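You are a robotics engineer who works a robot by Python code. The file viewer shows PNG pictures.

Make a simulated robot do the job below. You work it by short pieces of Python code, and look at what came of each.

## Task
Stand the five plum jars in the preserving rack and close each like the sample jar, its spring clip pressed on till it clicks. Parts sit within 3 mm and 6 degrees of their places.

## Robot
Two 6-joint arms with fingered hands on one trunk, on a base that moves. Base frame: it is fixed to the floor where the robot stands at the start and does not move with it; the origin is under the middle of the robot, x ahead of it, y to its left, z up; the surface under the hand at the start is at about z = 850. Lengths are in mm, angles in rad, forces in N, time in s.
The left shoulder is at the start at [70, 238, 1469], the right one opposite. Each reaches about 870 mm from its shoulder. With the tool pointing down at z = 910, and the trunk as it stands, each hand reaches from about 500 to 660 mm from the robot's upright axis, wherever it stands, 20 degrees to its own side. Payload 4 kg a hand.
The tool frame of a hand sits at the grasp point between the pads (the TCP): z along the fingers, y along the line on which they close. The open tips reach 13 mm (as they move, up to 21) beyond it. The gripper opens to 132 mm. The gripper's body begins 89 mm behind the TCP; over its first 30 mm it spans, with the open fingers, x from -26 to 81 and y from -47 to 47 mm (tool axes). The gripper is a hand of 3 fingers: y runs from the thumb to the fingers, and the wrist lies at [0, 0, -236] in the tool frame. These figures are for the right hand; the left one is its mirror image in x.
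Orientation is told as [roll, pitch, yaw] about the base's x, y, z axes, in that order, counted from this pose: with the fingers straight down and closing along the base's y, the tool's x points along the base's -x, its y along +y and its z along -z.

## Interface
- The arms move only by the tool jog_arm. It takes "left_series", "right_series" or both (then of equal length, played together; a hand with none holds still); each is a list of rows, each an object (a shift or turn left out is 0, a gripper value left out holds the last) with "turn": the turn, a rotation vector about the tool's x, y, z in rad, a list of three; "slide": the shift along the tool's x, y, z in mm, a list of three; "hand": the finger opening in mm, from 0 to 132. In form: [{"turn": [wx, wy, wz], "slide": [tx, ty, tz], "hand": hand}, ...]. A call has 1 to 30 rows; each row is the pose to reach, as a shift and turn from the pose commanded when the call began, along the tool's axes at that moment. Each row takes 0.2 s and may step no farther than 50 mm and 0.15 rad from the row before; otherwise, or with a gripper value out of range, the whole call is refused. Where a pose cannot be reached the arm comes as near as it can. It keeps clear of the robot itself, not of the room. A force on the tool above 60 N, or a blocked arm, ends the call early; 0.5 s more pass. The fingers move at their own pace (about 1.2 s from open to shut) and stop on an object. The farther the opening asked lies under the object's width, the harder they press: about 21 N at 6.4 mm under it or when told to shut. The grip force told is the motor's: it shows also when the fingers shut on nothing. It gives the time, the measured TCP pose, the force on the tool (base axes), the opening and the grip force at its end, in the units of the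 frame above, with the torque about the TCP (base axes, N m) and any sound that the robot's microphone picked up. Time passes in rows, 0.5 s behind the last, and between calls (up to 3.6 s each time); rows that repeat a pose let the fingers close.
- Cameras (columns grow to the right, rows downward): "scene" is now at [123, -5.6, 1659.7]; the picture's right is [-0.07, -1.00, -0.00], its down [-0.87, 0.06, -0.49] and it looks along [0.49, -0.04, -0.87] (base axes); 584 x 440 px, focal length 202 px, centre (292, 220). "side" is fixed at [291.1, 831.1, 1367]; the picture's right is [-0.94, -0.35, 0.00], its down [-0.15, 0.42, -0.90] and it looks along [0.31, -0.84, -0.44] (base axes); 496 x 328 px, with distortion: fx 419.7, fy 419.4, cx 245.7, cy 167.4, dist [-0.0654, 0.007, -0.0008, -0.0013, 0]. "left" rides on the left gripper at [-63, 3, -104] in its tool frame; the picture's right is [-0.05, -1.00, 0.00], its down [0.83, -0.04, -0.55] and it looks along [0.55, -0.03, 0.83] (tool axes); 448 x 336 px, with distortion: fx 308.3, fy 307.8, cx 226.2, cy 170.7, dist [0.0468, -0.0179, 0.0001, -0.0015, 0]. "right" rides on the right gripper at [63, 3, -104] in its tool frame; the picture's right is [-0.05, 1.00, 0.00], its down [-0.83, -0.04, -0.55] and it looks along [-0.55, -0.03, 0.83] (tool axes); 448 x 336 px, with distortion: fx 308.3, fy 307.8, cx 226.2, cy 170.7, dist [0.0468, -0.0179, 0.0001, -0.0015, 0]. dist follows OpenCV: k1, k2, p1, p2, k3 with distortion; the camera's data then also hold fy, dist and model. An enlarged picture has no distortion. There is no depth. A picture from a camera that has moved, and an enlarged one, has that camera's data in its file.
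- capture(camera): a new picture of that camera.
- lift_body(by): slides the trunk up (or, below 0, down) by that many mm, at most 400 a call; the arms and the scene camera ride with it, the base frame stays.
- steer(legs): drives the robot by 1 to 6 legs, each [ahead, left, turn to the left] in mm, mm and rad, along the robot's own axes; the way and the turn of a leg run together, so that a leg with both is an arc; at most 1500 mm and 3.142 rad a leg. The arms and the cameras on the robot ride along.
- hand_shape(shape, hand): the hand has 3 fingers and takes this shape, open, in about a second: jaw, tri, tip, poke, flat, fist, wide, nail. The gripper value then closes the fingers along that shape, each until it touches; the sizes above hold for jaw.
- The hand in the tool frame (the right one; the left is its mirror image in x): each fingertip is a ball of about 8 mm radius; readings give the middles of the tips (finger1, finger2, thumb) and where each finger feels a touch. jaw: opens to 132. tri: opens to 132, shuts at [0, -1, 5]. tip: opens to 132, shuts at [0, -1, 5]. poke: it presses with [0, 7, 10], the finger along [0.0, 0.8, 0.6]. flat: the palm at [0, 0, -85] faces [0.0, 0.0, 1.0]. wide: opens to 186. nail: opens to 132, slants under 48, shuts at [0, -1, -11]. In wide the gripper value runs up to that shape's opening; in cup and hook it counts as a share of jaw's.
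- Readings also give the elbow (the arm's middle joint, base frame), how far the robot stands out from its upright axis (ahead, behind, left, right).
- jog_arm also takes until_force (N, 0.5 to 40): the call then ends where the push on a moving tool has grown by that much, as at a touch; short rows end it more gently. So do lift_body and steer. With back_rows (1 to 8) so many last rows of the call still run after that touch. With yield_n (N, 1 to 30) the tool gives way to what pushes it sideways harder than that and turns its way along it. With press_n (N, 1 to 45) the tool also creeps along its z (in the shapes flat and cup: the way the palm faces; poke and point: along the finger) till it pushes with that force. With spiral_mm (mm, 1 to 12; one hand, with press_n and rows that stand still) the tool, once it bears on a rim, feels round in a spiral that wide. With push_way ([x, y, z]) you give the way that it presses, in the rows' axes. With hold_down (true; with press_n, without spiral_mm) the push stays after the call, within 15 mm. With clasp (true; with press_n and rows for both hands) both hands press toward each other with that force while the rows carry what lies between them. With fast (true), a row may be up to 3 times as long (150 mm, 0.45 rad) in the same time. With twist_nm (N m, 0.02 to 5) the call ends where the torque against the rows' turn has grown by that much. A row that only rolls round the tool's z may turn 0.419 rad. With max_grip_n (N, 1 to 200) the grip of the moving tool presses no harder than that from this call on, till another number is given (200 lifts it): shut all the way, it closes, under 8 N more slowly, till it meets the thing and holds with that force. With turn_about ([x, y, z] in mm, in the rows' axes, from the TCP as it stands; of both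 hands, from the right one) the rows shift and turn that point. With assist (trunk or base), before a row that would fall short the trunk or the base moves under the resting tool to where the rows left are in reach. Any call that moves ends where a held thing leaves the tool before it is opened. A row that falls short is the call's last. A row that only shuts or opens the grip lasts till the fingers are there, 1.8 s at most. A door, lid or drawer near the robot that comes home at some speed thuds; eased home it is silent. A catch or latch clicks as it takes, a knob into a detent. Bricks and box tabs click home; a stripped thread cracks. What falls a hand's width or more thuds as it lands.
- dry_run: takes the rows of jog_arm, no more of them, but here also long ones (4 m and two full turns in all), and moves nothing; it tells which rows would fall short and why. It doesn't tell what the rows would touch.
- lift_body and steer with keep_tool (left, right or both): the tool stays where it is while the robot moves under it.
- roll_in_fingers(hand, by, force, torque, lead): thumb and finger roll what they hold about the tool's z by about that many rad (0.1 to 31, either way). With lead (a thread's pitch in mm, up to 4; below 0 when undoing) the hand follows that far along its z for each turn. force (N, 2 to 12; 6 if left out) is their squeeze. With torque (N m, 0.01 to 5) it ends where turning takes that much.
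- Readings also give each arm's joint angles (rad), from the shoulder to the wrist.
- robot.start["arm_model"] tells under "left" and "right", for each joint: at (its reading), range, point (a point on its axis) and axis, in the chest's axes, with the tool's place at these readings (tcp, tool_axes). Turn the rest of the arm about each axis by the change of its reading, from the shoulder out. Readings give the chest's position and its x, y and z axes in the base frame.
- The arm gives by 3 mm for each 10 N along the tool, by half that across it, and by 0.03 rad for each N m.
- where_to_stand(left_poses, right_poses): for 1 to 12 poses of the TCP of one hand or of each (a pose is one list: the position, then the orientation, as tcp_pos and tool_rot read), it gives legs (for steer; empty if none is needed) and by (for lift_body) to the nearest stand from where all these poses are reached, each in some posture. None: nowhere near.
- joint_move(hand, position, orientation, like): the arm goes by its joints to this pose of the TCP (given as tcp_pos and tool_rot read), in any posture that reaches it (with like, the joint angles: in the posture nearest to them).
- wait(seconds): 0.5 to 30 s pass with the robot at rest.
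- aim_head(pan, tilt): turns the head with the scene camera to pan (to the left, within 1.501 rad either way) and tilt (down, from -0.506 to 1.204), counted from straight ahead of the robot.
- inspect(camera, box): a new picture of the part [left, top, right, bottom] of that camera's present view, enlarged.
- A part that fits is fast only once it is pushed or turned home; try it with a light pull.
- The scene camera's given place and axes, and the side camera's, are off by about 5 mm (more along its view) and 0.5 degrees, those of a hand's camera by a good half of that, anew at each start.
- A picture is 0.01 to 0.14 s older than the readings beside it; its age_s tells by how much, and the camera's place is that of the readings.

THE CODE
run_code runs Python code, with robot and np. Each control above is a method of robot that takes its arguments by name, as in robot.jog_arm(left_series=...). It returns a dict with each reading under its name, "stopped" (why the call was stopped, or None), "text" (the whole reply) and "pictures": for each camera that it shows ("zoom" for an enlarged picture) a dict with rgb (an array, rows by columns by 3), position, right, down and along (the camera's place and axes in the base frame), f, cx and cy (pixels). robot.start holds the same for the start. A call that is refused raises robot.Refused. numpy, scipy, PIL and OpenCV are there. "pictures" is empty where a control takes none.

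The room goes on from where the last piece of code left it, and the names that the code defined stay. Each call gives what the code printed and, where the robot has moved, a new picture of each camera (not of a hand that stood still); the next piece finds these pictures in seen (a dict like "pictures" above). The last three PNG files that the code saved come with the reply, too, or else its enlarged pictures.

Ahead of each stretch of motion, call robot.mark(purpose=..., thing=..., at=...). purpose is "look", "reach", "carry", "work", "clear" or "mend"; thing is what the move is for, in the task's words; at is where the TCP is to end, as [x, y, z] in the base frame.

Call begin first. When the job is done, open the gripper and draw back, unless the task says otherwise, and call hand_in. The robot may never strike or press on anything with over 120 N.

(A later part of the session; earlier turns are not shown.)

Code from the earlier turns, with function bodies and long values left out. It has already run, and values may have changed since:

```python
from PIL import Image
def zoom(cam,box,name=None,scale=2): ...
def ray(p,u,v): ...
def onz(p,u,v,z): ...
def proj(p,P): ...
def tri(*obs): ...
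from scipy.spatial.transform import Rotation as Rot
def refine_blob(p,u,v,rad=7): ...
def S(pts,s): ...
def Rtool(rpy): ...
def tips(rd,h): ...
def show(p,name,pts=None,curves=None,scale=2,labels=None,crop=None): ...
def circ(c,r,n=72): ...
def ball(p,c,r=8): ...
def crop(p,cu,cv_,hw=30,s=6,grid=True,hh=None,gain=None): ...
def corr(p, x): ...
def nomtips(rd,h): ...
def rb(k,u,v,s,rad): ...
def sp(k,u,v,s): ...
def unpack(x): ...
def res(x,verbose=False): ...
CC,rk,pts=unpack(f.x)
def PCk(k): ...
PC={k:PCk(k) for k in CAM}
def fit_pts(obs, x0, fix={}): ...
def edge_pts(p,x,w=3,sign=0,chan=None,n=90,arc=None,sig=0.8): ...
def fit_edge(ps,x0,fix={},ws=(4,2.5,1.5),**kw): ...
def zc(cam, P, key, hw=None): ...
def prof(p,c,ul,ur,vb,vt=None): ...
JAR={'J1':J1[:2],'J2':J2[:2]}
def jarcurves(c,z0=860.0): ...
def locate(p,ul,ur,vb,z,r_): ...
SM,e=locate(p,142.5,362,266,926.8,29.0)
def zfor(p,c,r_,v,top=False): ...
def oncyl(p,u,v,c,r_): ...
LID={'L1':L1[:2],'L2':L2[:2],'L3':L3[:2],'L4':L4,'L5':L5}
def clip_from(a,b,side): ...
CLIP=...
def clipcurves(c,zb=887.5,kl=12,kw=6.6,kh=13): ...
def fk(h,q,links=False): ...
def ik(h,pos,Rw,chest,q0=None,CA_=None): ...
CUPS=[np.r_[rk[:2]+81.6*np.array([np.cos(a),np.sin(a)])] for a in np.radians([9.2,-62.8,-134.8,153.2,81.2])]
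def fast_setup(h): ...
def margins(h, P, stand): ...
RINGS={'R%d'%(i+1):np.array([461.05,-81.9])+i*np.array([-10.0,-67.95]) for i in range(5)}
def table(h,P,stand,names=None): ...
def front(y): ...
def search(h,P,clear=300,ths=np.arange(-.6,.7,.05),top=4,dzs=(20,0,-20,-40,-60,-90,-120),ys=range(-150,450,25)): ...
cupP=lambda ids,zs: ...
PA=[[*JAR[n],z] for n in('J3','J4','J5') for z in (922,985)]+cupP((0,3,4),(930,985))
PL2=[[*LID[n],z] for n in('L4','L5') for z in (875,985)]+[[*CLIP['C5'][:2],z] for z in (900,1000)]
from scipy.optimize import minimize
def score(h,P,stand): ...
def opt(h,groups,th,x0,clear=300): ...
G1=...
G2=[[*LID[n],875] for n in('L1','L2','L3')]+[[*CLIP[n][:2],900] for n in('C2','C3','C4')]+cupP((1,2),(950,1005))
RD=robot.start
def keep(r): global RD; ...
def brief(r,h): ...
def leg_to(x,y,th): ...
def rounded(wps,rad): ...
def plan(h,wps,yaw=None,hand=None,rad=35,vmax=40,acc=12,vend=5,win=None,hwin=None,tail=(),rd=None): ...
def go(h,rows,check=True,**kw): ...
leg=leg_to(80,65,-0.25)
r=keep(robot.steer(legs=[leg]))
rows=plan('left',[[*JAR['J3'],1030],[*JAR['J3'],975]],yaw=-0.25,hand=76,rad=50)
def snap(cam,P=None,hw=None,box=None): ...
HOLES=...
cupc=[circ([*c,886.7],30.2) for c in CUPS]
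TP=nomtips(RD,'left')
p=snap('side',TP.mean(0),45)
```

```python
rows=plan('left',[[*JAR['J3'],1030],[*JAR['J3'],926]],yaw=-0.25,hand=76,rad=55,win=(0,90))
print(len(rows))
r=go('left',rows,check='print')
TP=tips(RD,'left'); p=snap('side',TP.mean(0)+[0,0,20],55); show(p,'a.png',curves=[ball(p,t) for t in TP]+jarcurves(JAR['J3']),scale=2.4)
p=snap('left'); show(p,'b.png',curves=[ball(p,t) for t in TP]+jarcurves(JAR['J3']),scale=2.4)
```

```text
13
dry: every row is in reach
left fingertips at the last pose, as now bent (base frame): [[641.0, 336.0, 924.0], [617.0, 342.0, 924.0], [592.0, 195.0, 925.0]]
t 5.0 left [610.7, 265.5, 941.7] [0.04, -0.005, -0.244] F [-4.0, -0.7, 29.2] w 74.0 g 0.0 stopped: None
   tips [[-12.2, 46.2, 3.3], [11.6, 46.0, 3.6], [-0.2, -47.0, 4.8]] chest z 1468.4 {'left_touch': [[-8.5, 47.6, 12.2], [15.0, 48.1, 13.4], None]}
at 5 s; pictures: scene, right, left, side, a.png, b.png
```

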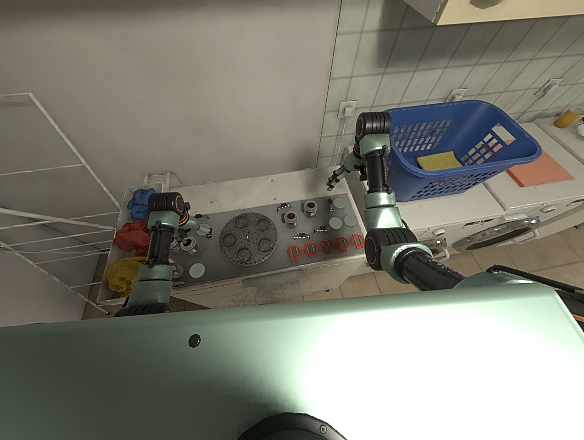

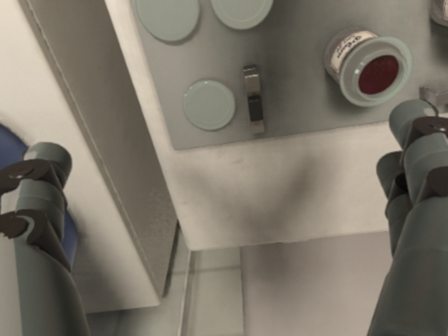

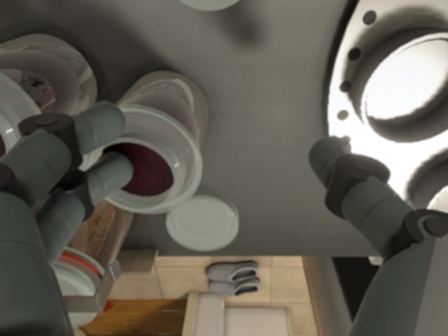

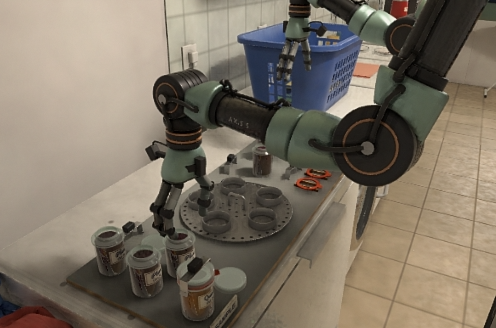

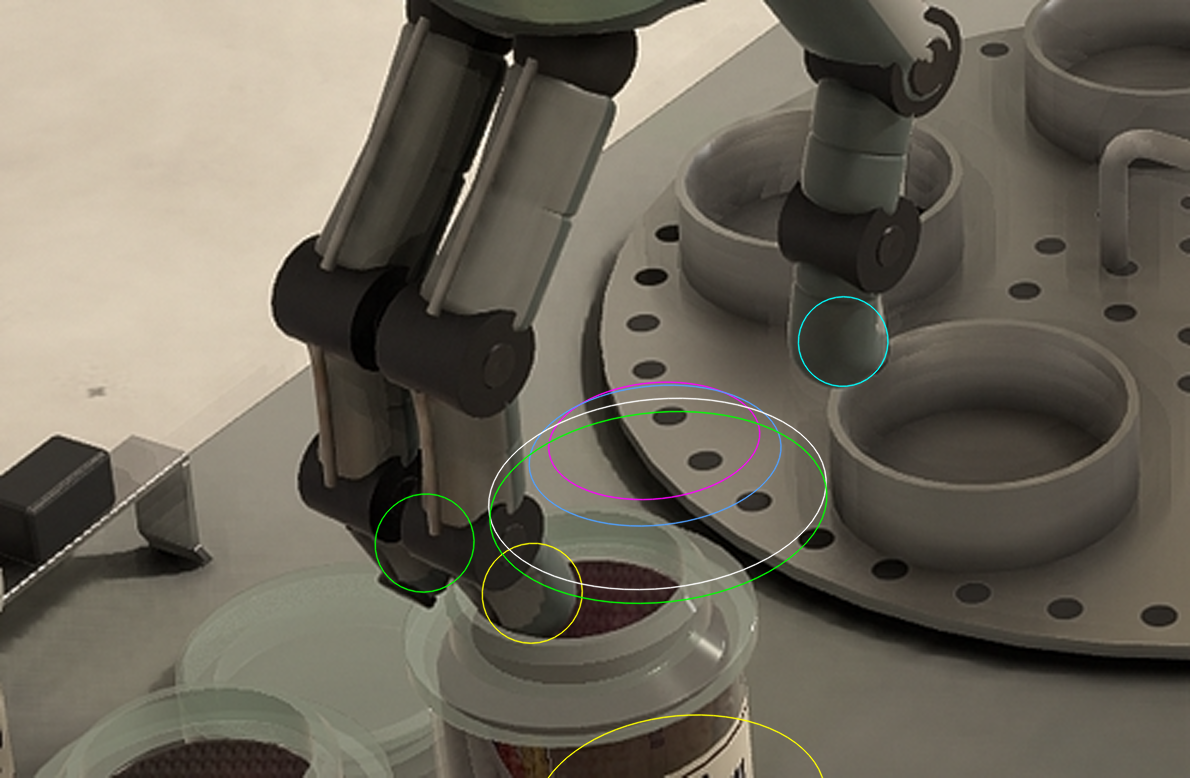

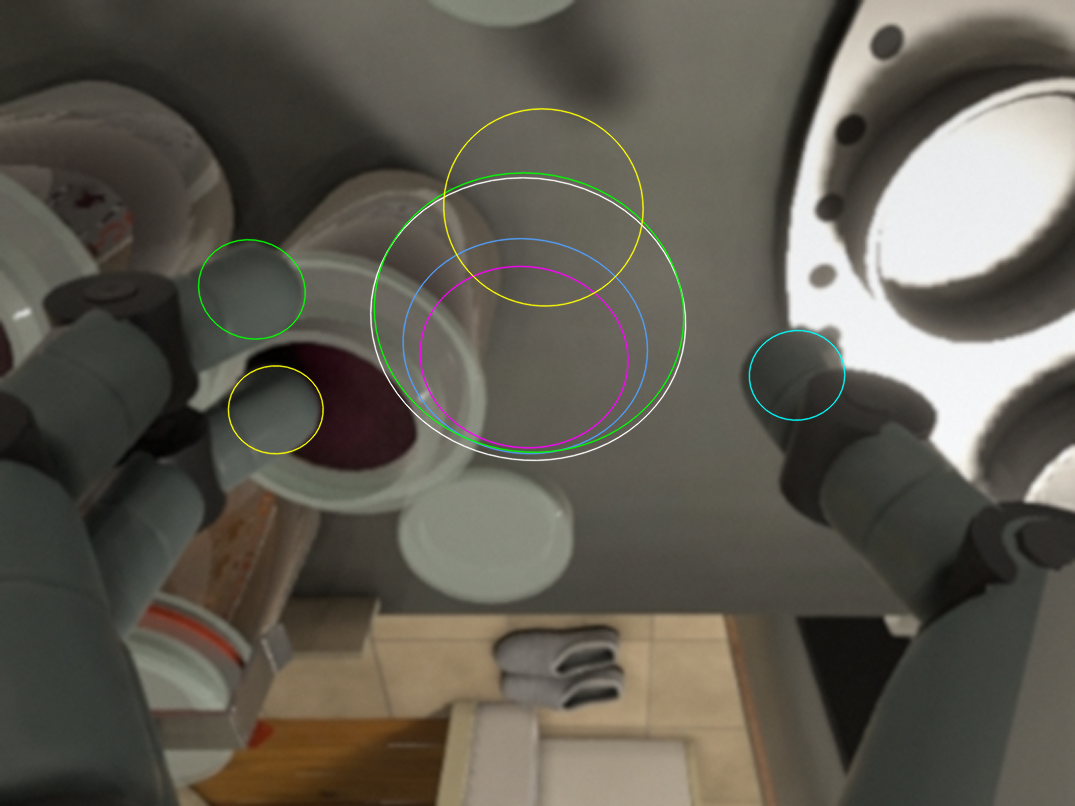

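```python
print(np.round(plan.W,1)); print(rows); print(r['text'])
print(JAR)
```

```text
[[ 710.4   45.8 1062.7]
 [ 701.9   65.2 1059.9]
 [ 689.1   94.1 1055.6]
 [ 674.1  128.  1050.6]
 [ 659.1  162.  1045.5]
 [ 644.   195.9 1040.5]
 [ 629.1  229.7 1034.4]
 [ 617.1  256.8 1014.5]
 [ 613.   266.2  985.8]
 [ 612.7  266.7  961.4]
 [ 612.7  266.7  943.3]
 [ 612.7  266.7  931.5]
 [ 612.7  266.7  926. ]]
[{'slide': [6.65, 8.49, 1.47], 'turn': [-0.0, -0.0, 0.0], 'hand': 130.4}, {'slide': [19.71, 25.19, 4.35], 'turn': [-0.0001, -0.0002, 0.0002], 'hand': 126.9}, {'slide': [39.21, 50.09, 8.65], 'turn': [-0.0002, -0.0004, 0.0004], 'hand': 120.1}, {'slide': [62.08, 79.32, 13.69], 'turn': [-0.0004, -0.0008, 0.0008], 'hand': 110.5}, {'slide': [84.95, 108.54, 18.74], 'turn': [-0.0006, -0.0011, 0.0011], 'hand': 100.1}, {'slide': [107.82, 137.77, 23.79], 'turn': [-0.0007, -0.0015, 0.0015], 'hand': 90.2}, {'slide': [130.57, 166.84, 29.88], 'turn': [-0.0009, -0.0018, 0.0018], 'hand': 81.8}, {'slide': [148.85, 190.24, 49.82], 'turn': [-0.001, -0.002, 0.002], 'hand': 76.1}, {'slide': [155.08, 198.31, 78.47], 'turn': [-0.001, -0.002, 0.002], 'hand': 76.0}, {'slide': [155.39, 198.79, 102.88], 'turn': [-0.001, -0.002, 0.002], 'hand': 76.0}, {'slide': [155.36, 198.81, 121.0], 'turn': [-0.001, -0.002, 0.002], 'hand': 76.0}, {'slide': [155.33, 198.82, 132.81], 'turn': [-0.001, -0.002, 0.002], 'hand': 76.0}, {'slide': [155.32, 198.83, 138.31], 'turn': [-0.001, -0.002, 0.002], 'hand': 76.0}]
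t: 5.0
left_tcp_pos: [610.7, 265.5, 941.7]
left_tool_rot: [0.04, -0.005, -0.244]
left_ft_force: [-4.0, -0.7, 29.2]
left_wrist_torque: [1.39, -0.16, 0.18]
left_gripper_width: 74.0
left_grip_force: 0.0
left_shape: jaw
left_fingertips: [[-12.2, 46.2, 3.3], [11.6, 46.0, 3.6], [-0.2, -47.0, 4.8]]
left_touch: [[-8.5, 47.6, 12.2], [15.0, 48.1, 13.4], -]
left_joint angles: [0.152, 0.243, 0.0, 1.545, 0.202, -1.691, 1.564]
left_elbow: [298.1, 328.3, 1168.3]
right_tcp_pos: [566.0, -327.8, 1085.2]
right_tool_rot: [0.001, -0.001, -0.25]
right_ft_force: [0.1, -0.8, -0.2]
right_wrist_torque: [0.01, 0.0, 0.0]
right_gripper_width: 132.0
right_grip_force: 0.0
right_shape: jaw
right_fingertips: [[12.1, 74.2, 4.7], [-12.7, 74.8, 4.8], [-0.6, -75.2, 4.0]]
right_joint angles: [0.567, 0.04, 0.0, 1.442, 0.038, -2.009, -1.578]
right_elbow: [278.6, -247.4, 1212.0]
left joints allow a turn about the tool's z of: [4.538, -1.396]
trunk travel left (down, up): [-914.0, 26.0]
robot x, y, heading: [82.1, 61.1, -0.25]
stands out: [604.0, 254.0, 402.0, 342.0]
chest position: [79.0, 56.1, 1468.4]
chest axes: [[0.969, -0.247, 0.0007], [0.247, 0.969, 0.0024], [-0.0012, -0.0022, 1.0]]
head pan, tilt: [-0.073, 1.058]
{'J1': array([ 590.34808063, -112.28688103]), 'J2': array([ 614.21303087, -210.02428436]), 'J3': array([612.73368775, 266.70571361]), 'J4': array([726.54763049, 345.068538  ]), 'J5': array([637.89907011, 368.3657642 ])}
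at 5 s; pictures: none, as the robot has not moved
```

```python
p=snap('side',box=[85,208,213,306])
c,e=locate(PC['sd_left'],734/2.3,971/2.3,216/2.3,926.8,28.8)
pz=snap('side',[605,300,910])
Image.fromarray(crop(pz,248,162,hw=150,hh=150,s=4,gain=1)).save('b.png')
cur=[c for n in ('J3','J4','J5') for c in jarcurves(JAR[n])+[np.zeros((2,3))]]+[circ([*LID[k],871],28.9) for k in ('L4','L5')]+clipcurves(CLIP['C5'])+jarcurves(SM)[2:4]
show(p,'a.png',curves=cur,scale=2.4)
pl=snap('left')
x,e=fit_pts([(pl,np.array(S([(486,400),(330,251),(370,512),(440,300),(450,485)],2.4)))],[605,300,928,28.9],fix={2:928.5,3:28.9});print(x,e)
```

```text
[605.56329814 305.16837553 928.5         28.9       ] 1.5174170011596257
at 5 s; pictures: b.png, a.png
```

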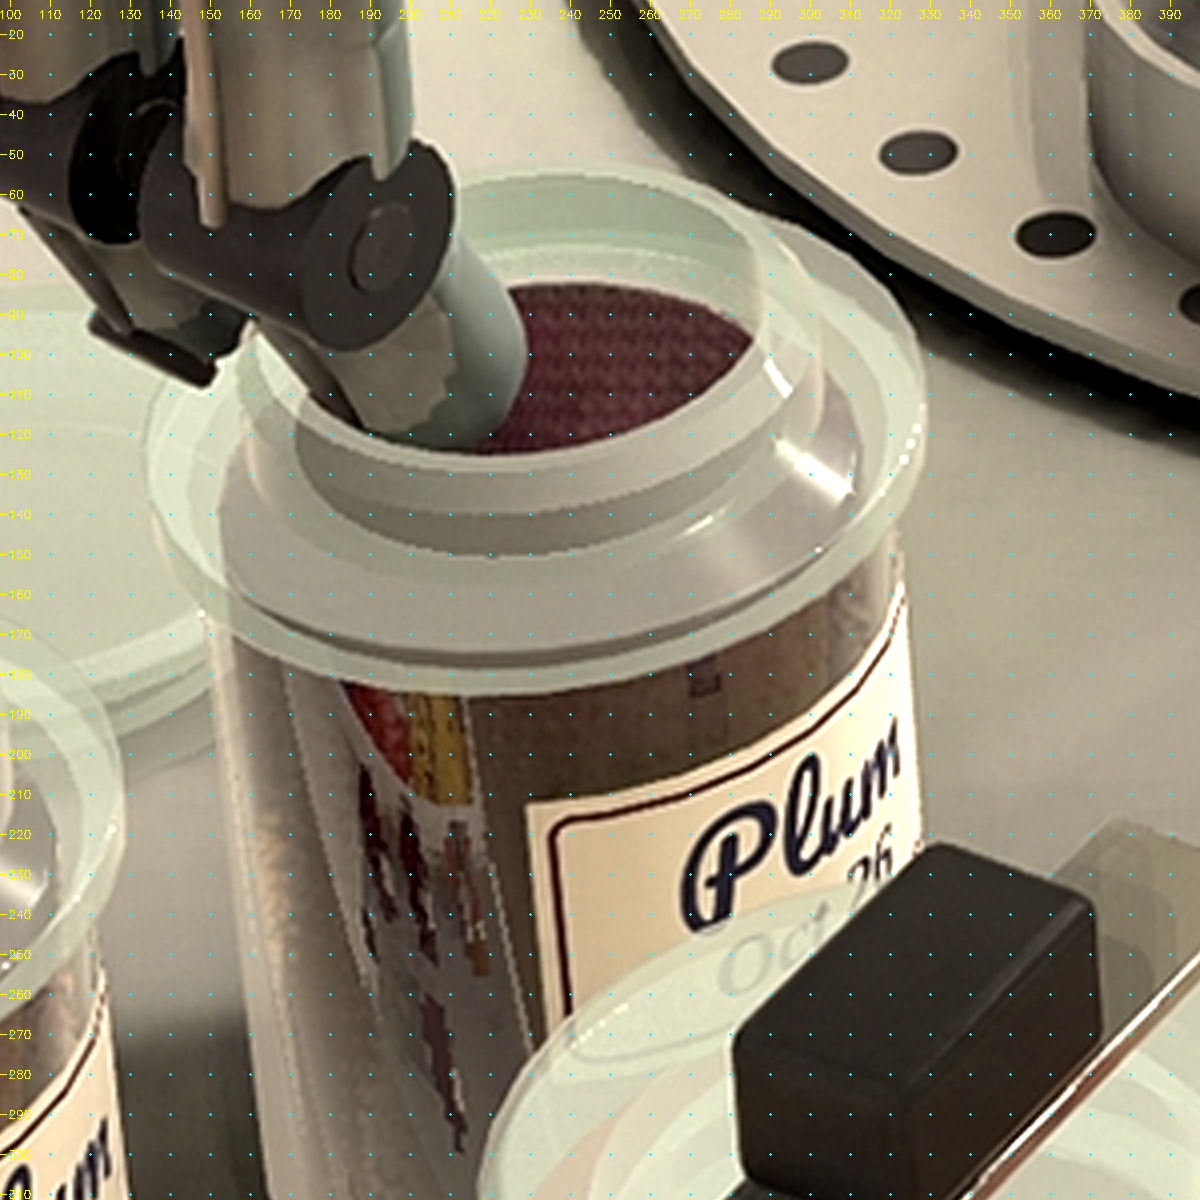

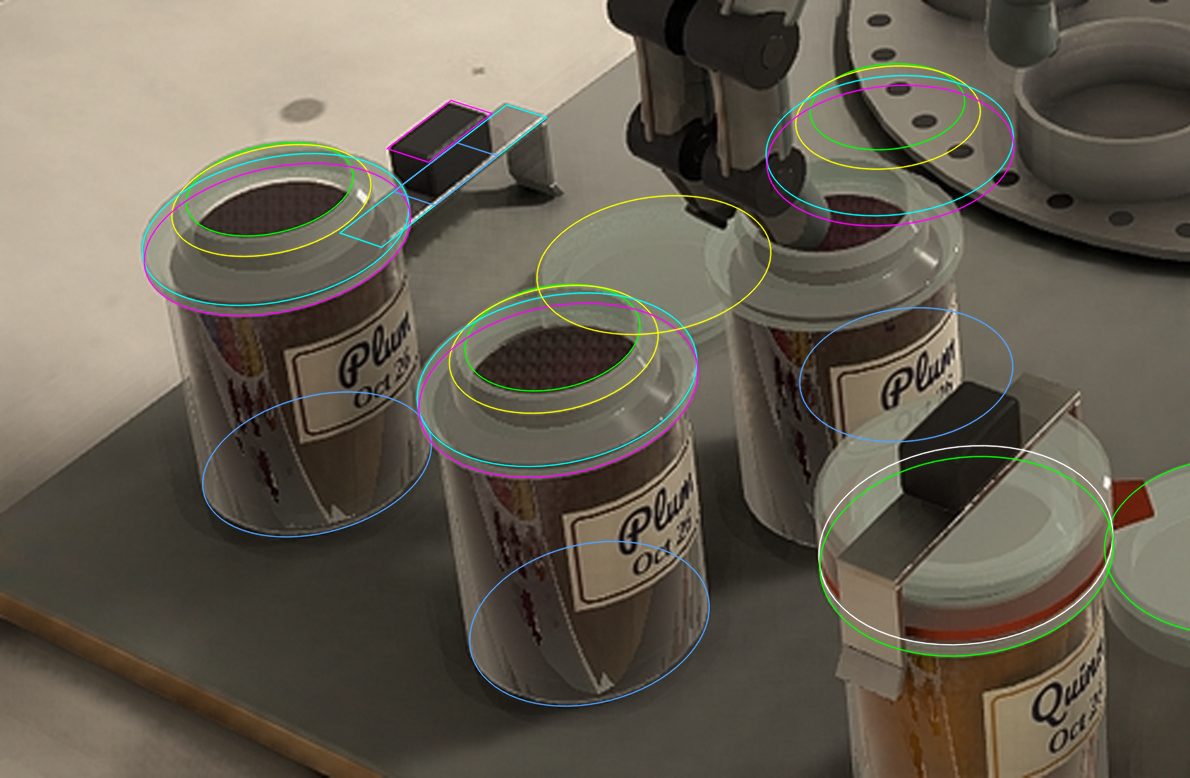

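```python
J3old=JAR['J3'].copy(); JAR['J3']=x[:2].copy()
cmd=dict(RD); cmd['left_tcp_pos']=[*J3old,926]; cmd['left_tool_rot']=[0,0,-0.25]; cmd['left_gripper_width']=76
rows=plan('left',[[*J3old,985],[*JAR['J3'],985],[*JAR['J3'],970]],yaw=0.7,hand=76,rad=14,vmax=20,acc=8,win=(45,3),rd=cmd)
print(np.round(plan.W,1)); print(robot.dry_run(left_series=rows)['text'])
robot.mark(purpose='mend',thing='plum jar',at=[*JAR['J3'].tolist(),970])
r=go('left',rows,check=False)
TP=tips(RD,'left'); p=snap('side',[*JAR['J3'],940],60); show(p,'a.png',curves=[ball(p,t) for t in TP]+jarcurves(JAR['J3']),scale=2.4)
p=snap('left'); show(p,'b.png',curves=[ball(p,t) for t in TP]+jarcurves(JAR['J3']),scale=2.4)
```

```text
[[612.7 266.7 933.2]
 [612.7 266.7 947.4]
 [612.7 266.7 965.3]
 [612.6 267.6 977.3]
 [611.7 272.2 983.1]
 [610.6 278.1 984.9]
 [609.5 283.9 985. ]
 [608.5 289.6 985. ]
 [607.3 295.6 984.6]
 [606.2 301.7 981.6]
 [605.6 304.9 974.4]
 [605.6 305.2 970. ]]
every row is in reach
left fingertips at the last pose, as now bent (base frame): [[583.0, 349.0, 969.0], [565.0, 333.0, 969.0], [634.0, 270.0, 969.0]]
t 8.4 left [603.5, 304.8, 973.5] [0.001, 0.003, 0.7] F [-0.9, -0.7, 0.6] w 75.8 g 0.0 stopped: None
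   tips [[-12.5, 46.2, 4.5], [12.0, 46.0, 4.6], [-0.2, -47.0, 4.8]] chest z 1467.8 {}
at 8 s; pictures: scene, left, side, a.png, b.png
```

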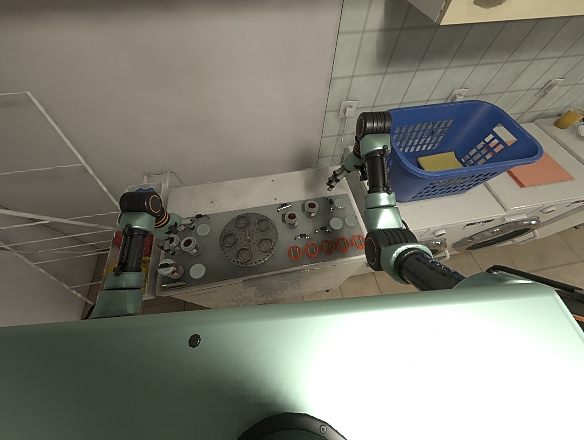

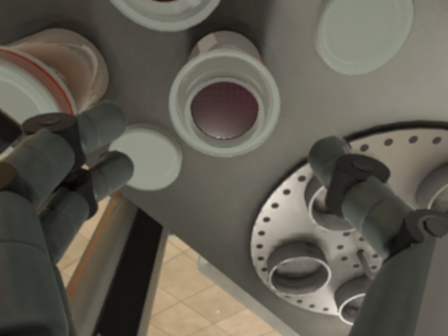

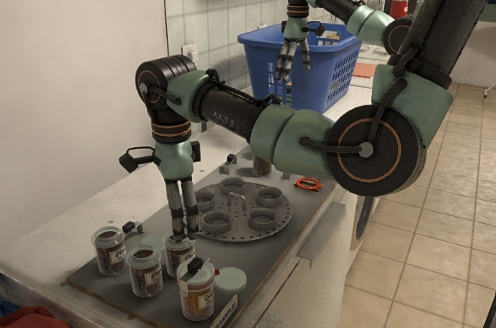

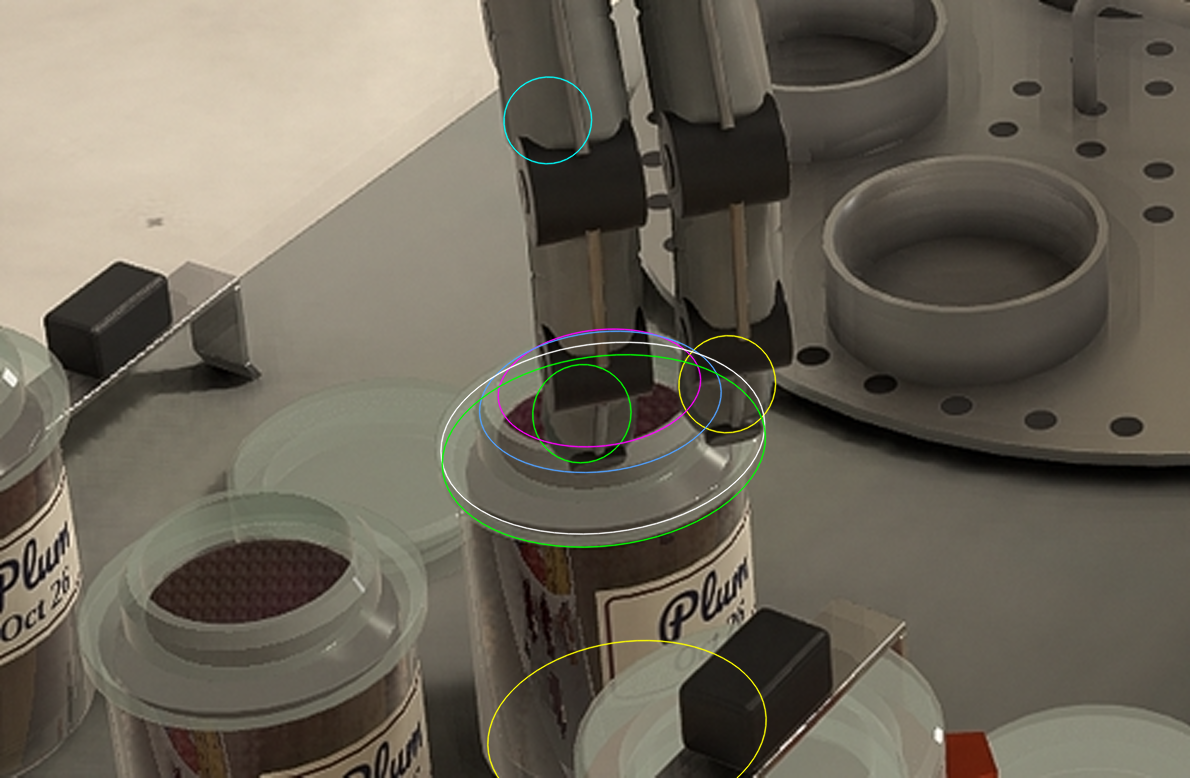

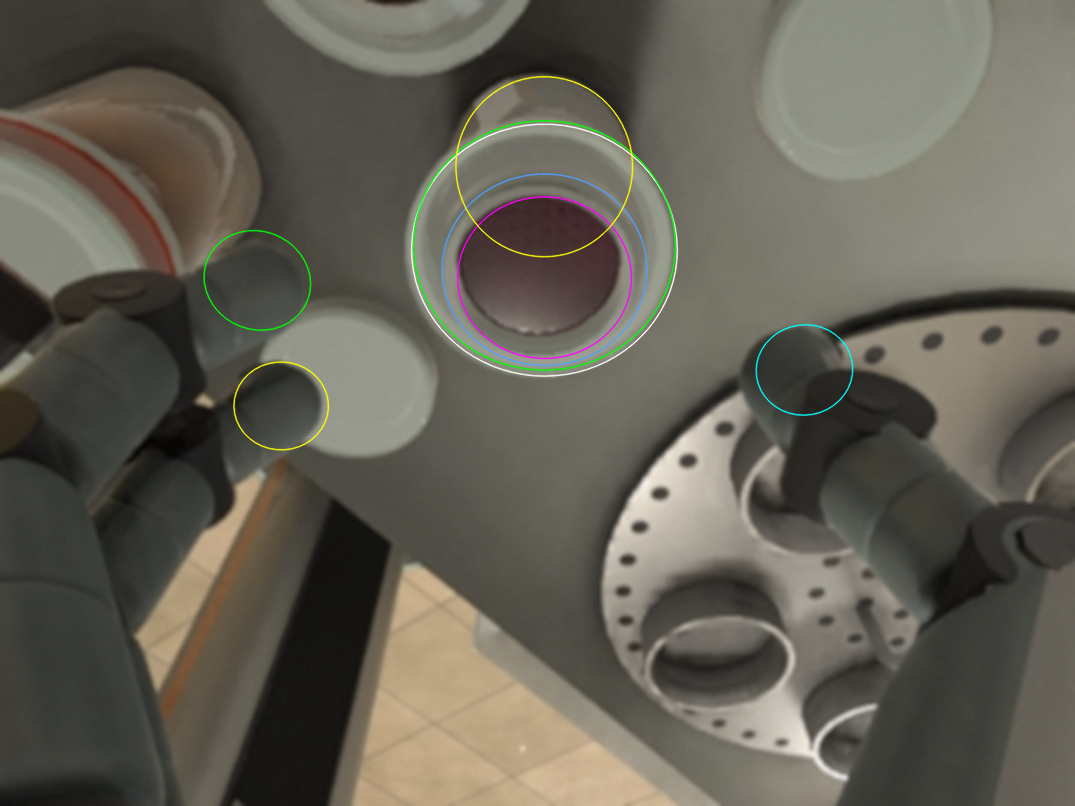

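```python
xs,e=locate(snap('side',[*JAR['J3'],940],60),436/2.4,766/2.4,548/2.4,926.8,28.9); print(xs,e)
xl,e=fit_edge([snap('left')],[*JAR['J3'],928.5,29],fix={2:928.5,3:29.0},sign=-1); print(xl,e)
JAR['J3']=(xs+xl[:2])/2
print('label',oncyl(snap('side',[*JAR['J3'],940],60),597/2.4,590/2.4,JAR['J3'],26.2))
def gpos(c,yaw,z,off=0.5):
    return [c[0]+off*np.sin(yaw),c[1]-off*np.cos(yaw),z]
tg=gpos(JAR['J3'],0.7,922)
rows=plan('left',[[tg[0],tg[1],958],tg],yaw=0.7,rad=8,vmax=20,acc=8,tail=[36])
robot.mark(purpose='reach',thing='plum jar',at=[float(v) for v in tg])
r=go('left',rows,until_force=8)
TP=tips(RD,'left'); p=snap('side',[*JAR['J3'],930],60); show(p,'a.png',curves=[ball(p,t) for t in TP]+jarcurves(JAR['J3']),scale=2.4)
p=snap('left'); show(p,'b.png',curves=[ball(p,t) for t in TP]+jarcurves(JAR['J3']),scale=2.4)
```

```text
[605.57139891 305.77560673] [ 1.13 -1.15  0.13]
[604.60970629 305.99838465 928.5         29.        ] 0.44463068346115264
label (np.float64(114.1), np.float64(915.1))
t 12.1 left [605.1, 306.2, 921.0] [0.001, 0.003, 0.7] F [-0.1, 0.1, -0.2] w 44.9 g 21.1 stopped: None
   tips [[-12.3, 30.9, 5.7], [12.7, 30.4, 5.8], [0.8, -30.4, 2.5]] chest z 1467.8 {'left_touch': [[-9.9, 25.7, 5.5], [8.6, 25.1, 4.9], [-1.0, -25.5, 1.9]]}
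at 12 s; pictures: scene, left, side, a.png, b.png
```

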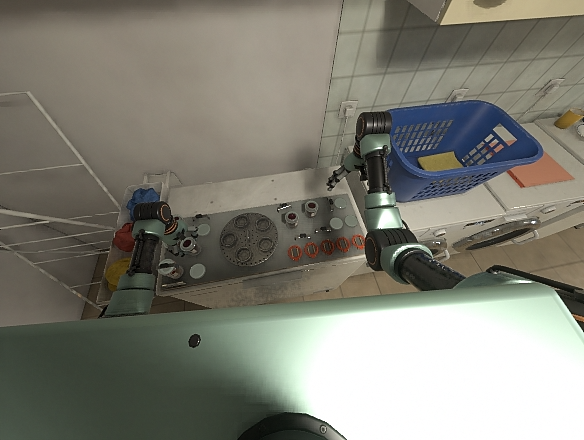

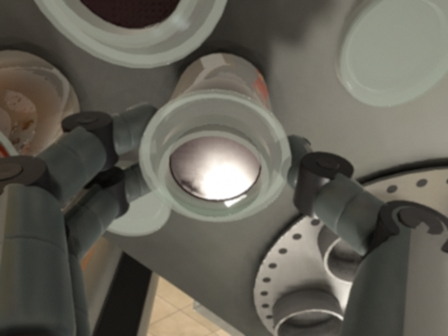

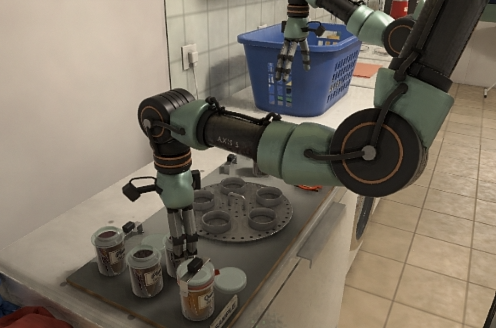

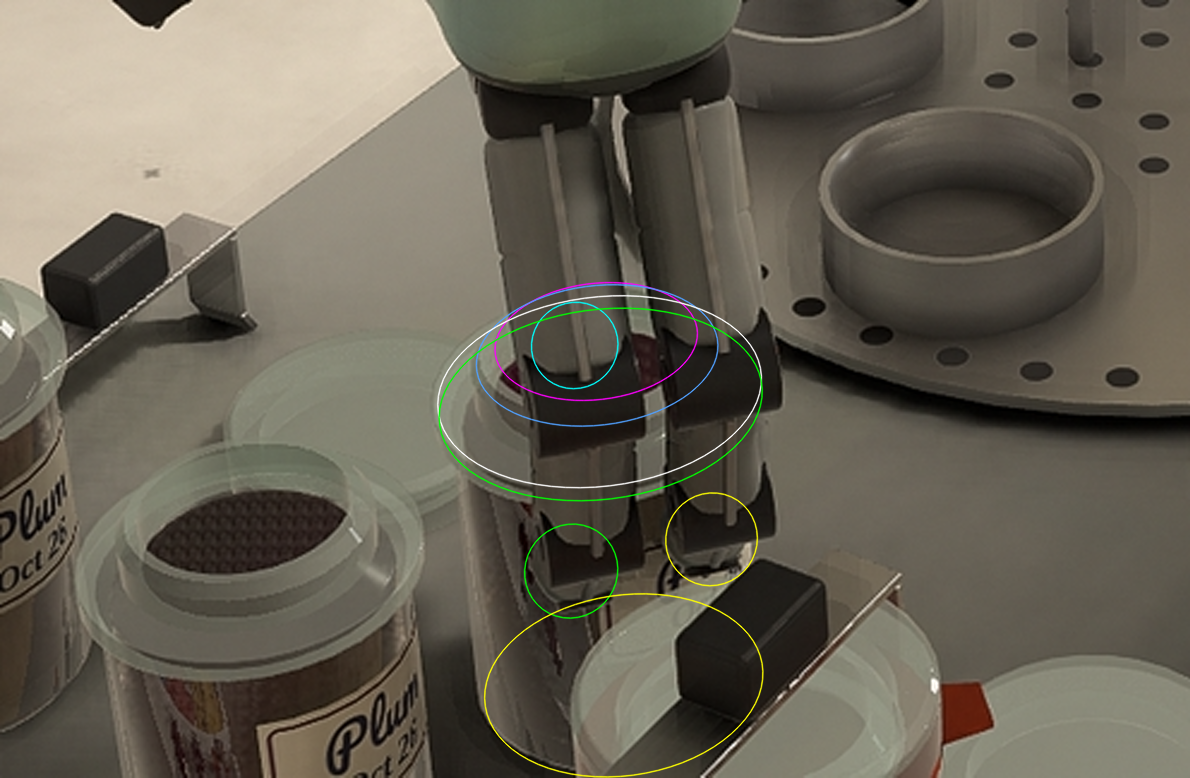

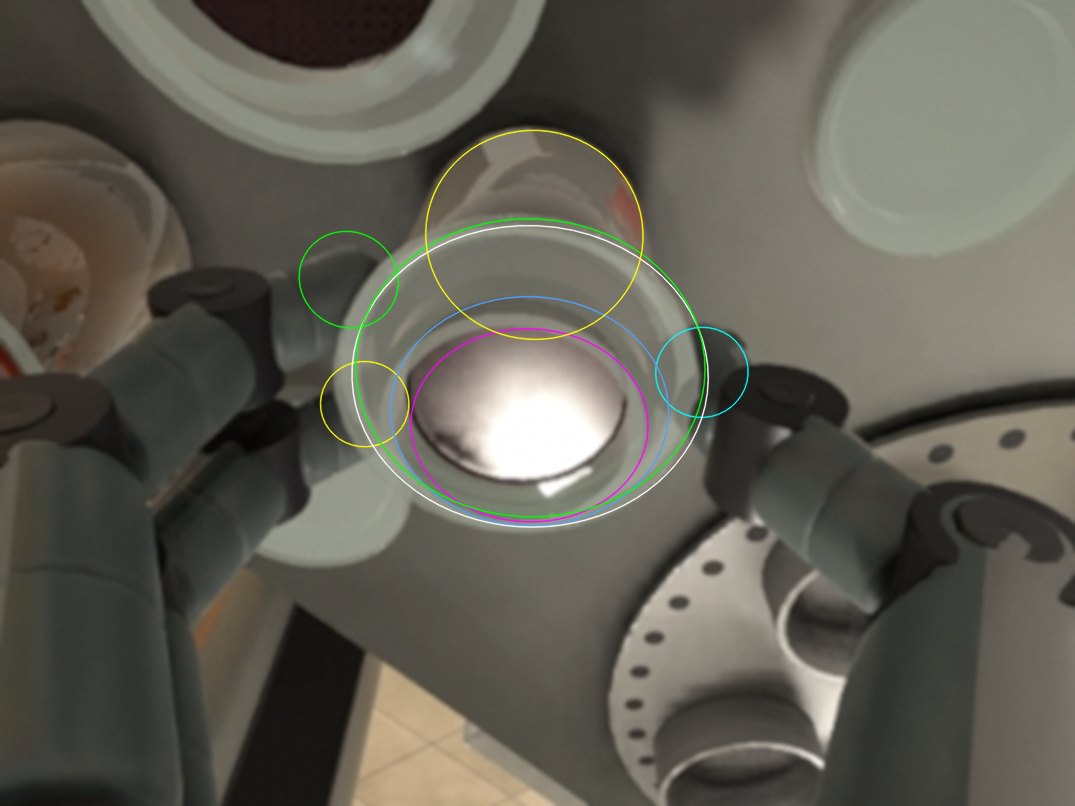

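```python
def held_centre(h,rd=None):
    rd=rd or RD; T=np.array(rd[h+'_fingertips'])[:,:2]
    A=2*(T[1:]-T[0]); b=(T[1:]**2).sum(1)-(T[0]**2).sum(); c=np.linalg.solve(A,b)
    return c,np.linalg.norm(T[0]-c)
def tcp_for(c,off,yaw,z):
    o=Rtool([0,0,yaw])@np.array([off[0],off[1],0]); return [float(c[0]-o[0]),float(c[1]-o[1]),float(z)]
def carry_wps(p0,tg,zc):
    return [[p0[0],p0[1],zc],[tg[0],tg[1],zc],tg]
off,rr=held_centre('left'); print(off,rr)
yaw=0.85; tg=tcp_for(CUPS[3],off,yaw,958)
rows=plan('left',carry_wps(RD['left_tcp_pos'],tg,985),yaw=yaw,rad=[30,22],vmax=32,acc=9,win=(40,20))
d=robot.dry_run(left_series=rows); print(len(rows),d['text'])
if d['text'].startswith('every row'):
    robot.mark(purpose='carry',thing='plum jar',at=tcp_for(CUPS[3],off,yaw,929))
    r=go('left',rows,check=False); print(tg)
    off,rr=held_centre('left'); P=np.array(RD['left_tcp_pos'])+Rtool(RD['left_tool_rot'])@[*off,0]; print(off,P)
    cur=jarcurves(P[:2],P[2]-61)+[circ([*CUPS[3],886.7],30.2)]
    p=snap('side',[*CUPS[3],925],60); show(p,'a.png',curves=cur,scale=2.4)
    p=snap('left'); show(p,'b.png',curves=cur,scale=2.4)
    p=snap('scene',[*CUPS[3],925]); show(p,'c.png',curves=cur,scale=2)
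```

```text
[-0.38506996  1.39650218] 31.818578560628456
13 left hand would fall short: row 10, 11, 12, 13 (row 10: the arm would meet the robot's body; short by 23.0 mm and 0.017 rad; no clear posture reaches the last pose from here; it does with the base -71.0 mm ahead and -71.0 to the left; it does with the tool turned by [-0.262, -0.017, 0.0] rad about the base axes; with assist the robot looks for a place from which the rows are in reach)
left fingertips at the last pose, as now bent (base frame): [[500.0, 147.0, 952.0], [485.0, 128.0, 952.0], [538.0, 98.0, 954.0]]
at 12 s; pictures: scene, side
```

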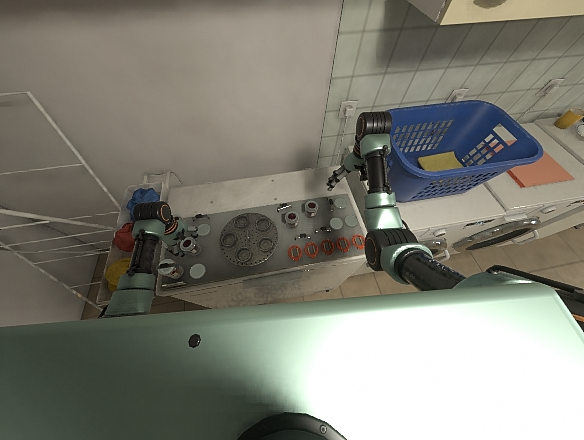

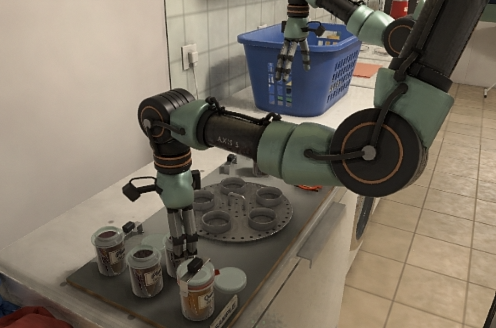

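```python
def rows_to(h,poses,rd=None):
    rd=rd or RD; p0=np.array(rd[h+'_tcp_pos'],float); R0=Rtool(rd[h+'_tool_rot'])
    return [{'slide':(R0.T@(np.array(p[:3])-p0)).tolist(),'turn':Rot.from_matrix(R0.T@Rtool([0,0,p[3]])).as_rotvec().tolist()} for p in poses]
def feas(h,poses):
    d=robot.dry_run(**{h+'_series':rows_to(h,poses)}); return d['text'].startswith('every row'),d['text'].split('\n')[0]
stand=(*RD['robot x, y, heading'],0)
def toW(x,y,s): c,sn=np.cos(s[2]),np.sin(s[2]); return [s[0]+c*x-sn*y,s[1]+sn*x+c*y]
import time
t0=time.time(); BND=[]
for z in (935,990):
    for x in (380,440,500,560,610):
        lo,hi=-20,260; txt=''
        for it in range(6):
            m=(lo+hi)/2; ok,t=feas('left',[[*toW(x,m,stand),z,0.0]])
            if ok: hi=m
            else: lo=m; txt=t
        q2,a,wp,over,s2,q1=margins('left',[[*toW(x,hi,stand),z]],stand)
        BND.append((q1[0],q2[0])); print(z,x,round(hi),'q1 %.2f q2 %.2f q4 %.2f'%(q1[0],q2[0],a[0]),txt[40:120])
print(time.time()-t0)
for i in range(5): print(i,[feas('left',[[*CUPS[i],z,0.3]])[0] for z in (929,958,985)])
```

```text
935 380 194 q1 -0.12 q2 -0.16 q4 1.83 : the arm would meet the robot's body; short by 4.0 mm and 0.017 rad; no clear p
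935 440 181 q1 0.07 q2 -0.17 q4 1.63 : the arm would meet the robot's body; short by 6.0 mm and 0.017 rad; no clear p
935 500 172 q1 0.26 q2 -0.16 q4 1.38 : the arm would meet the robot's body; short by 4.0 mm and 0.017 rad; no clear p
935 560 129 q1 0.50 q2 -0.22 q4 1.01 : the arm would meet the robot's body; short by 10.0 mm and 0.017 rad; no clear 
935 610 59 q1 0.93 q2 -0.29 q4 0.25 : the arm is stretched; short by 4.0 mm and 0.0 rad; no clear posture reaches th
990 380 199 q1 -0.10 q2 -0.18 q4 1.98 : the arm would meet the robot's body; short by 8.0 mm and 0.035 rad; no clear p
990 440 190 q1 0.09 q2 -0.17 q4 1.78 : the arm would meet the robot's body; short by 6.0 mm and 0.017 rad; no clear p
990 500 181 q1 0.27 q2 -0.16 q4 1.54 : the arm would meet the robot's body; short by 4.0 mm and 0.017 rad; no clear p
990 560 142 q1 0.49 q2 -0.21 q4 1.21 : the arm would meet the robot's body; short by 10.0 mm and 0.017 rad; no clear 
990 610 76 q1 0.76 q2 -0.29 q4 0.74 : the arm would meet the robot's body; short by 30.0 mm and 0.07 rad; another po
21.10267186164856
0 [True, True, True]
1 [False, False, False]
2 [False, False, False]
3 [False, False, False]
4 [True, True, True]
at 12 s; pictures: scene, side
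```

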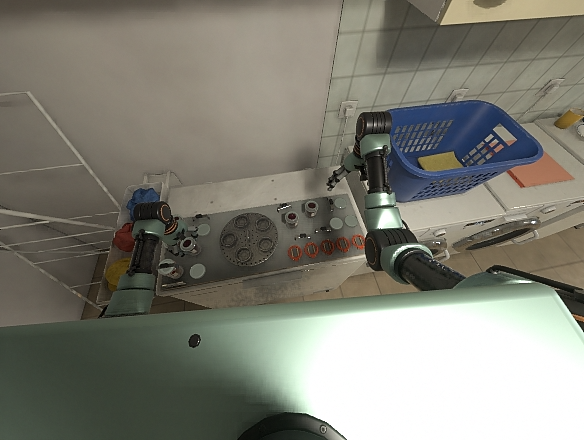

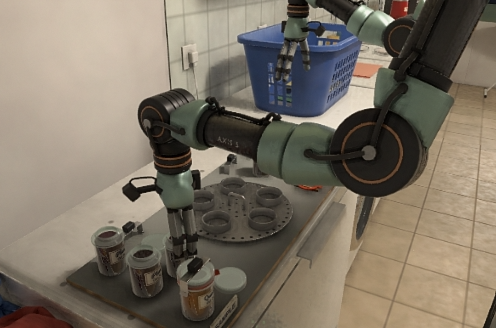

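```python
def score(h,P,stand):
    q2,a,wp,over,s2,q1=margins(h,P,stand)
    q2min=-np.interp(q1,[0.3,0.5,0.76,1.0],[0.16,0.21,0.29,0.33])
    return np.min(np.stack([(q2-q2min)*2.0,(0.96-s2)*1.5,(a-0.3)*0.6-np.maximum(over,0)/100,2.007-wp,wp-0.25,2.5-a,q1+1.15]),0)
def opt(h,groups,th,x0,clear=300,n=3):
    def g(v):
        x=min(v[0],front(v[1])-clear)
        return -min(score(h,P,(x,v[1],th,min(dz,15))).min() for P,dz in zip(groups,v[2:]))+1e-4*max(0,v[0]-x)+1e-4*sum(max(0,d-15) for d in v[2:])
    best=None
    for k in range(n):
        s=np.array(x0,float)+np.random.randn(len(x0))*20
        f=minimize(g,s,method='Nelder-Mead',options=dict(initial_simplex=np.vstack([s,s+25*np.eye(len(s))]),maxfev=400,xatol=1,fatol=1e-3))
        if best is None or f.fun<best.fun: best=f
    return round(float(-best.fun),3),best.x.round().tolist()
jp=lambda ns:[[*JAR[n],z] for n in ns for z in (921,980)]
rp=lambda ns:[[*RINGS['R%d'%n],z] for n in ns for z in (875,905)]
lp=lambda ns:[[*LID['L%d'%n],z] for n in ns for z in (875,920)]
cp=lambda ns:[[*CLIP['C%d'%n][:2],z] for n in ns for z in (900,950)]
def scan(name,h,G,ths):
    print(name,[(th,)+opt(h,G,th,[60,(150-400*th if h=='right' else -50-400*th)]+[0]*len(G)) for th in ths])
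scan('A all','left',[jp(['J3','J4','J5'])+cupP((0,3,4),(929,980))],(-.25,-.35,-.45,-.55))
scan('A J5>3','left',[jp(['J5'])+cupP((3,),(929,980))],(-.25,-.35,-.45))
scan('B rings all','right',[jp(['J1','J2'])+rp(range(1,6))+cupP(range(5),(945,975))],(.2,.3,.4,.5,.6))
scan('B1','right',[jp(['J1','J2'])+rp(range(1,4))+cupP(range(5),(945,975))],(.2,.3,.4,.5,.6))
scan('B2','right',[jp(['J1','J2'])+rp((4,5))+lp((1,2,3))+cp((3,4))+cupP((0,1,2),(945,1000))],(0,.1,.2,.3,.4,.5))
scan('C','right',[lp((4,5))+cp((5,1))+cupP((3,4),(945,1010))],(.2,.3,.4,.5,.6))
scan("A'",'left',[lp((4,5))+cp((5,))+cupP((3,4),(945,1010))],(-.25,-.35,-.45))
```

```text
A all [(-0.25, 0.19, [99.0, -7.0, 16.0]), (-0.35, 0.221, [87.0, -34.0, 63.0]), (-0.45, 0.211, [53.0, 21.0, 33.0]), (-0.55, 0.209, [16.0, 165.0, 16.0])]
A J5>3 [(-0.25, 0.301, [82.0, -123.0, 15.0]), (-0.35, 0.282, [40.0, -77.0, 112.0]), (-0.45, 0.266, [-1.0, -22.0, 163.0])]
B rings all [(0.2, 0.191, [25.0, 244.0, 16.0]), (0.3, 0.155, [-10.0, 212.0, 19.0]), (0.4, 0.116, [-34.0, 198.0, 15.0]), (0.5, 0.046, [-16.0, 40.0, 15.0]), (0.6, 0.045, [-75.0, 164.0, 19.0])]
B1 [(0.2, 0.199, [17.0, 241.0, 4.0]), (0.3, 0.235, [3.0, 195.0, 15.0]), (0.4, 0.24, [-6.0, 141.0, 15.0]), (0.5, 0.236, [-12.0, 85.0, 16.0]), (0.6, 0.24, [-13.0, 29.0, 33.0])]
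B2 [(0, -0.072, [144.0, 250.0, -45.0]), (0.1, 0.016, [87.0, 182.0, -26.0]), (0.2, 0.091, [91.0, 151.0, 33.0]), (0.3, 0.118, [43.0, 91.0, 17.0]), (0.4, 0.119, [20.0, 33.0, 15.0]), (0.5, 0.11, [22.0, -21.0, 15.0])]
C [(0.2, 0.102, [110.0, 439.0, -37.0]), (0.3, 0.122, [120.0, 408.0, 234.0]), (0.4, 0.194, [71.0, 356.0, -0.0]), (0.5, 0.19, [67.0, 315.0, 15.0]), (0.6, 0.131, [50.0, 270.0, 15.0])]
A' [(-0.25, 0.097, [93.0, 5.0, 16.0]), (-0.35, 0.18, [92.0, -54.0, 15.0]), (-0.45, 0.18, [81.0, -13.0, 59.0])]
at 12 s; pictures: none, as the robot has not moved
```

```python
GC=jp(['J5','J1','J2'])+rp((1,2))+lp((4,5))+cp((5,1))+cupP((1,2),(929,975))+cupP((3,4),(929,975,1005))
def scan2(name,h,G,ths,x0):
    print(name,[(th,)+opt(h,G,th,x0(th)+[0]*len(G)) for th in ths])
scan2('C*','right',[GC],(.25,.3,.35,.4,.45,.5),lambda th:[90,530-430*th])
GB=rp((3,4,5))+lp((1,2,3))+cp((2,3,4))+cupP((0,1,2),(945,1005))
scan2('B2','right',[GB],(.2,.25,.3,.35,.4),lambda th:[60,260-560*th])
for n,c in (('J4',JAR['J4']),('J5',JAR['J5'])): print(n,[feas('left',[[*c,z,0.0]]) for z in (921,980)])
table('left',jp(['J4','J5'])+cupP((0,4),(929,980)),stand)
```

```text
C* [(0.25, -0.023, [121.0, 419.0, -2.0]), (0.3, 0.023, [106.0, 394.0, 18.0]), (0.35, 0.029, [74.0, 364.0, 18.0]), (0.4, 0.011, [64.0, 358.0, 17.0]), (0.45, -0.016, [53.0, 349.0, 15.0]), (0.5, -0.048, [43.0, 335.0, 16.0])]
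B2 [(0.2, 0.092, [86.0, 148.0, 12.0]), (0.25, 0.104, [65.0, 121.0, 36.0]), (0.3, 0.117, [43.0, 91.0, 26.0]), (0.35, 0.133, [22.0, 60.0, 16.0]), (0.4, 0.12, [20.0, 32.0, 16.0])]
J4 [(True, 'every row is in reach'), (True, 'every row is in reach')]
J5 [(True, 'every row is in reach'), (True, 'every row is in reach')]
[727 345 921] q1 0.57 q2 0.36 q4 0.79 wp 1.40 over -28  sc 0.29
[727 345 980] q1 0.52 q2 0.40 q4 1.04 wp 1.60 over -57  sc 0.40
[638 368 921] q1 0.18 q2 0.48 q4 1.31 wp 1.52 over -98  sc 0.49
[638 368 980] q1 0.17 q2 0.55 q4 1.49 wp 1.67 over -130  sc 0.34
[667  95 929] q1 0.48 q2 -0.12 q4 1.05 wp 1.54 over -58  sc 0.17
[667  95 980] q1 0.47 q2 -0.13 q4 1.22 wp 1.70 over -84  sc 0.14
[599 162 929] q1 0.18 q2 -0.03 q4 1.48 wp 1.67 over -129  sc 0.25
[599 162 980] q1 0.19 q2 -0.04 q4 1.63 wp 1.82 over -158  sc 0.18
at 12 s; pictures: scene, side
```

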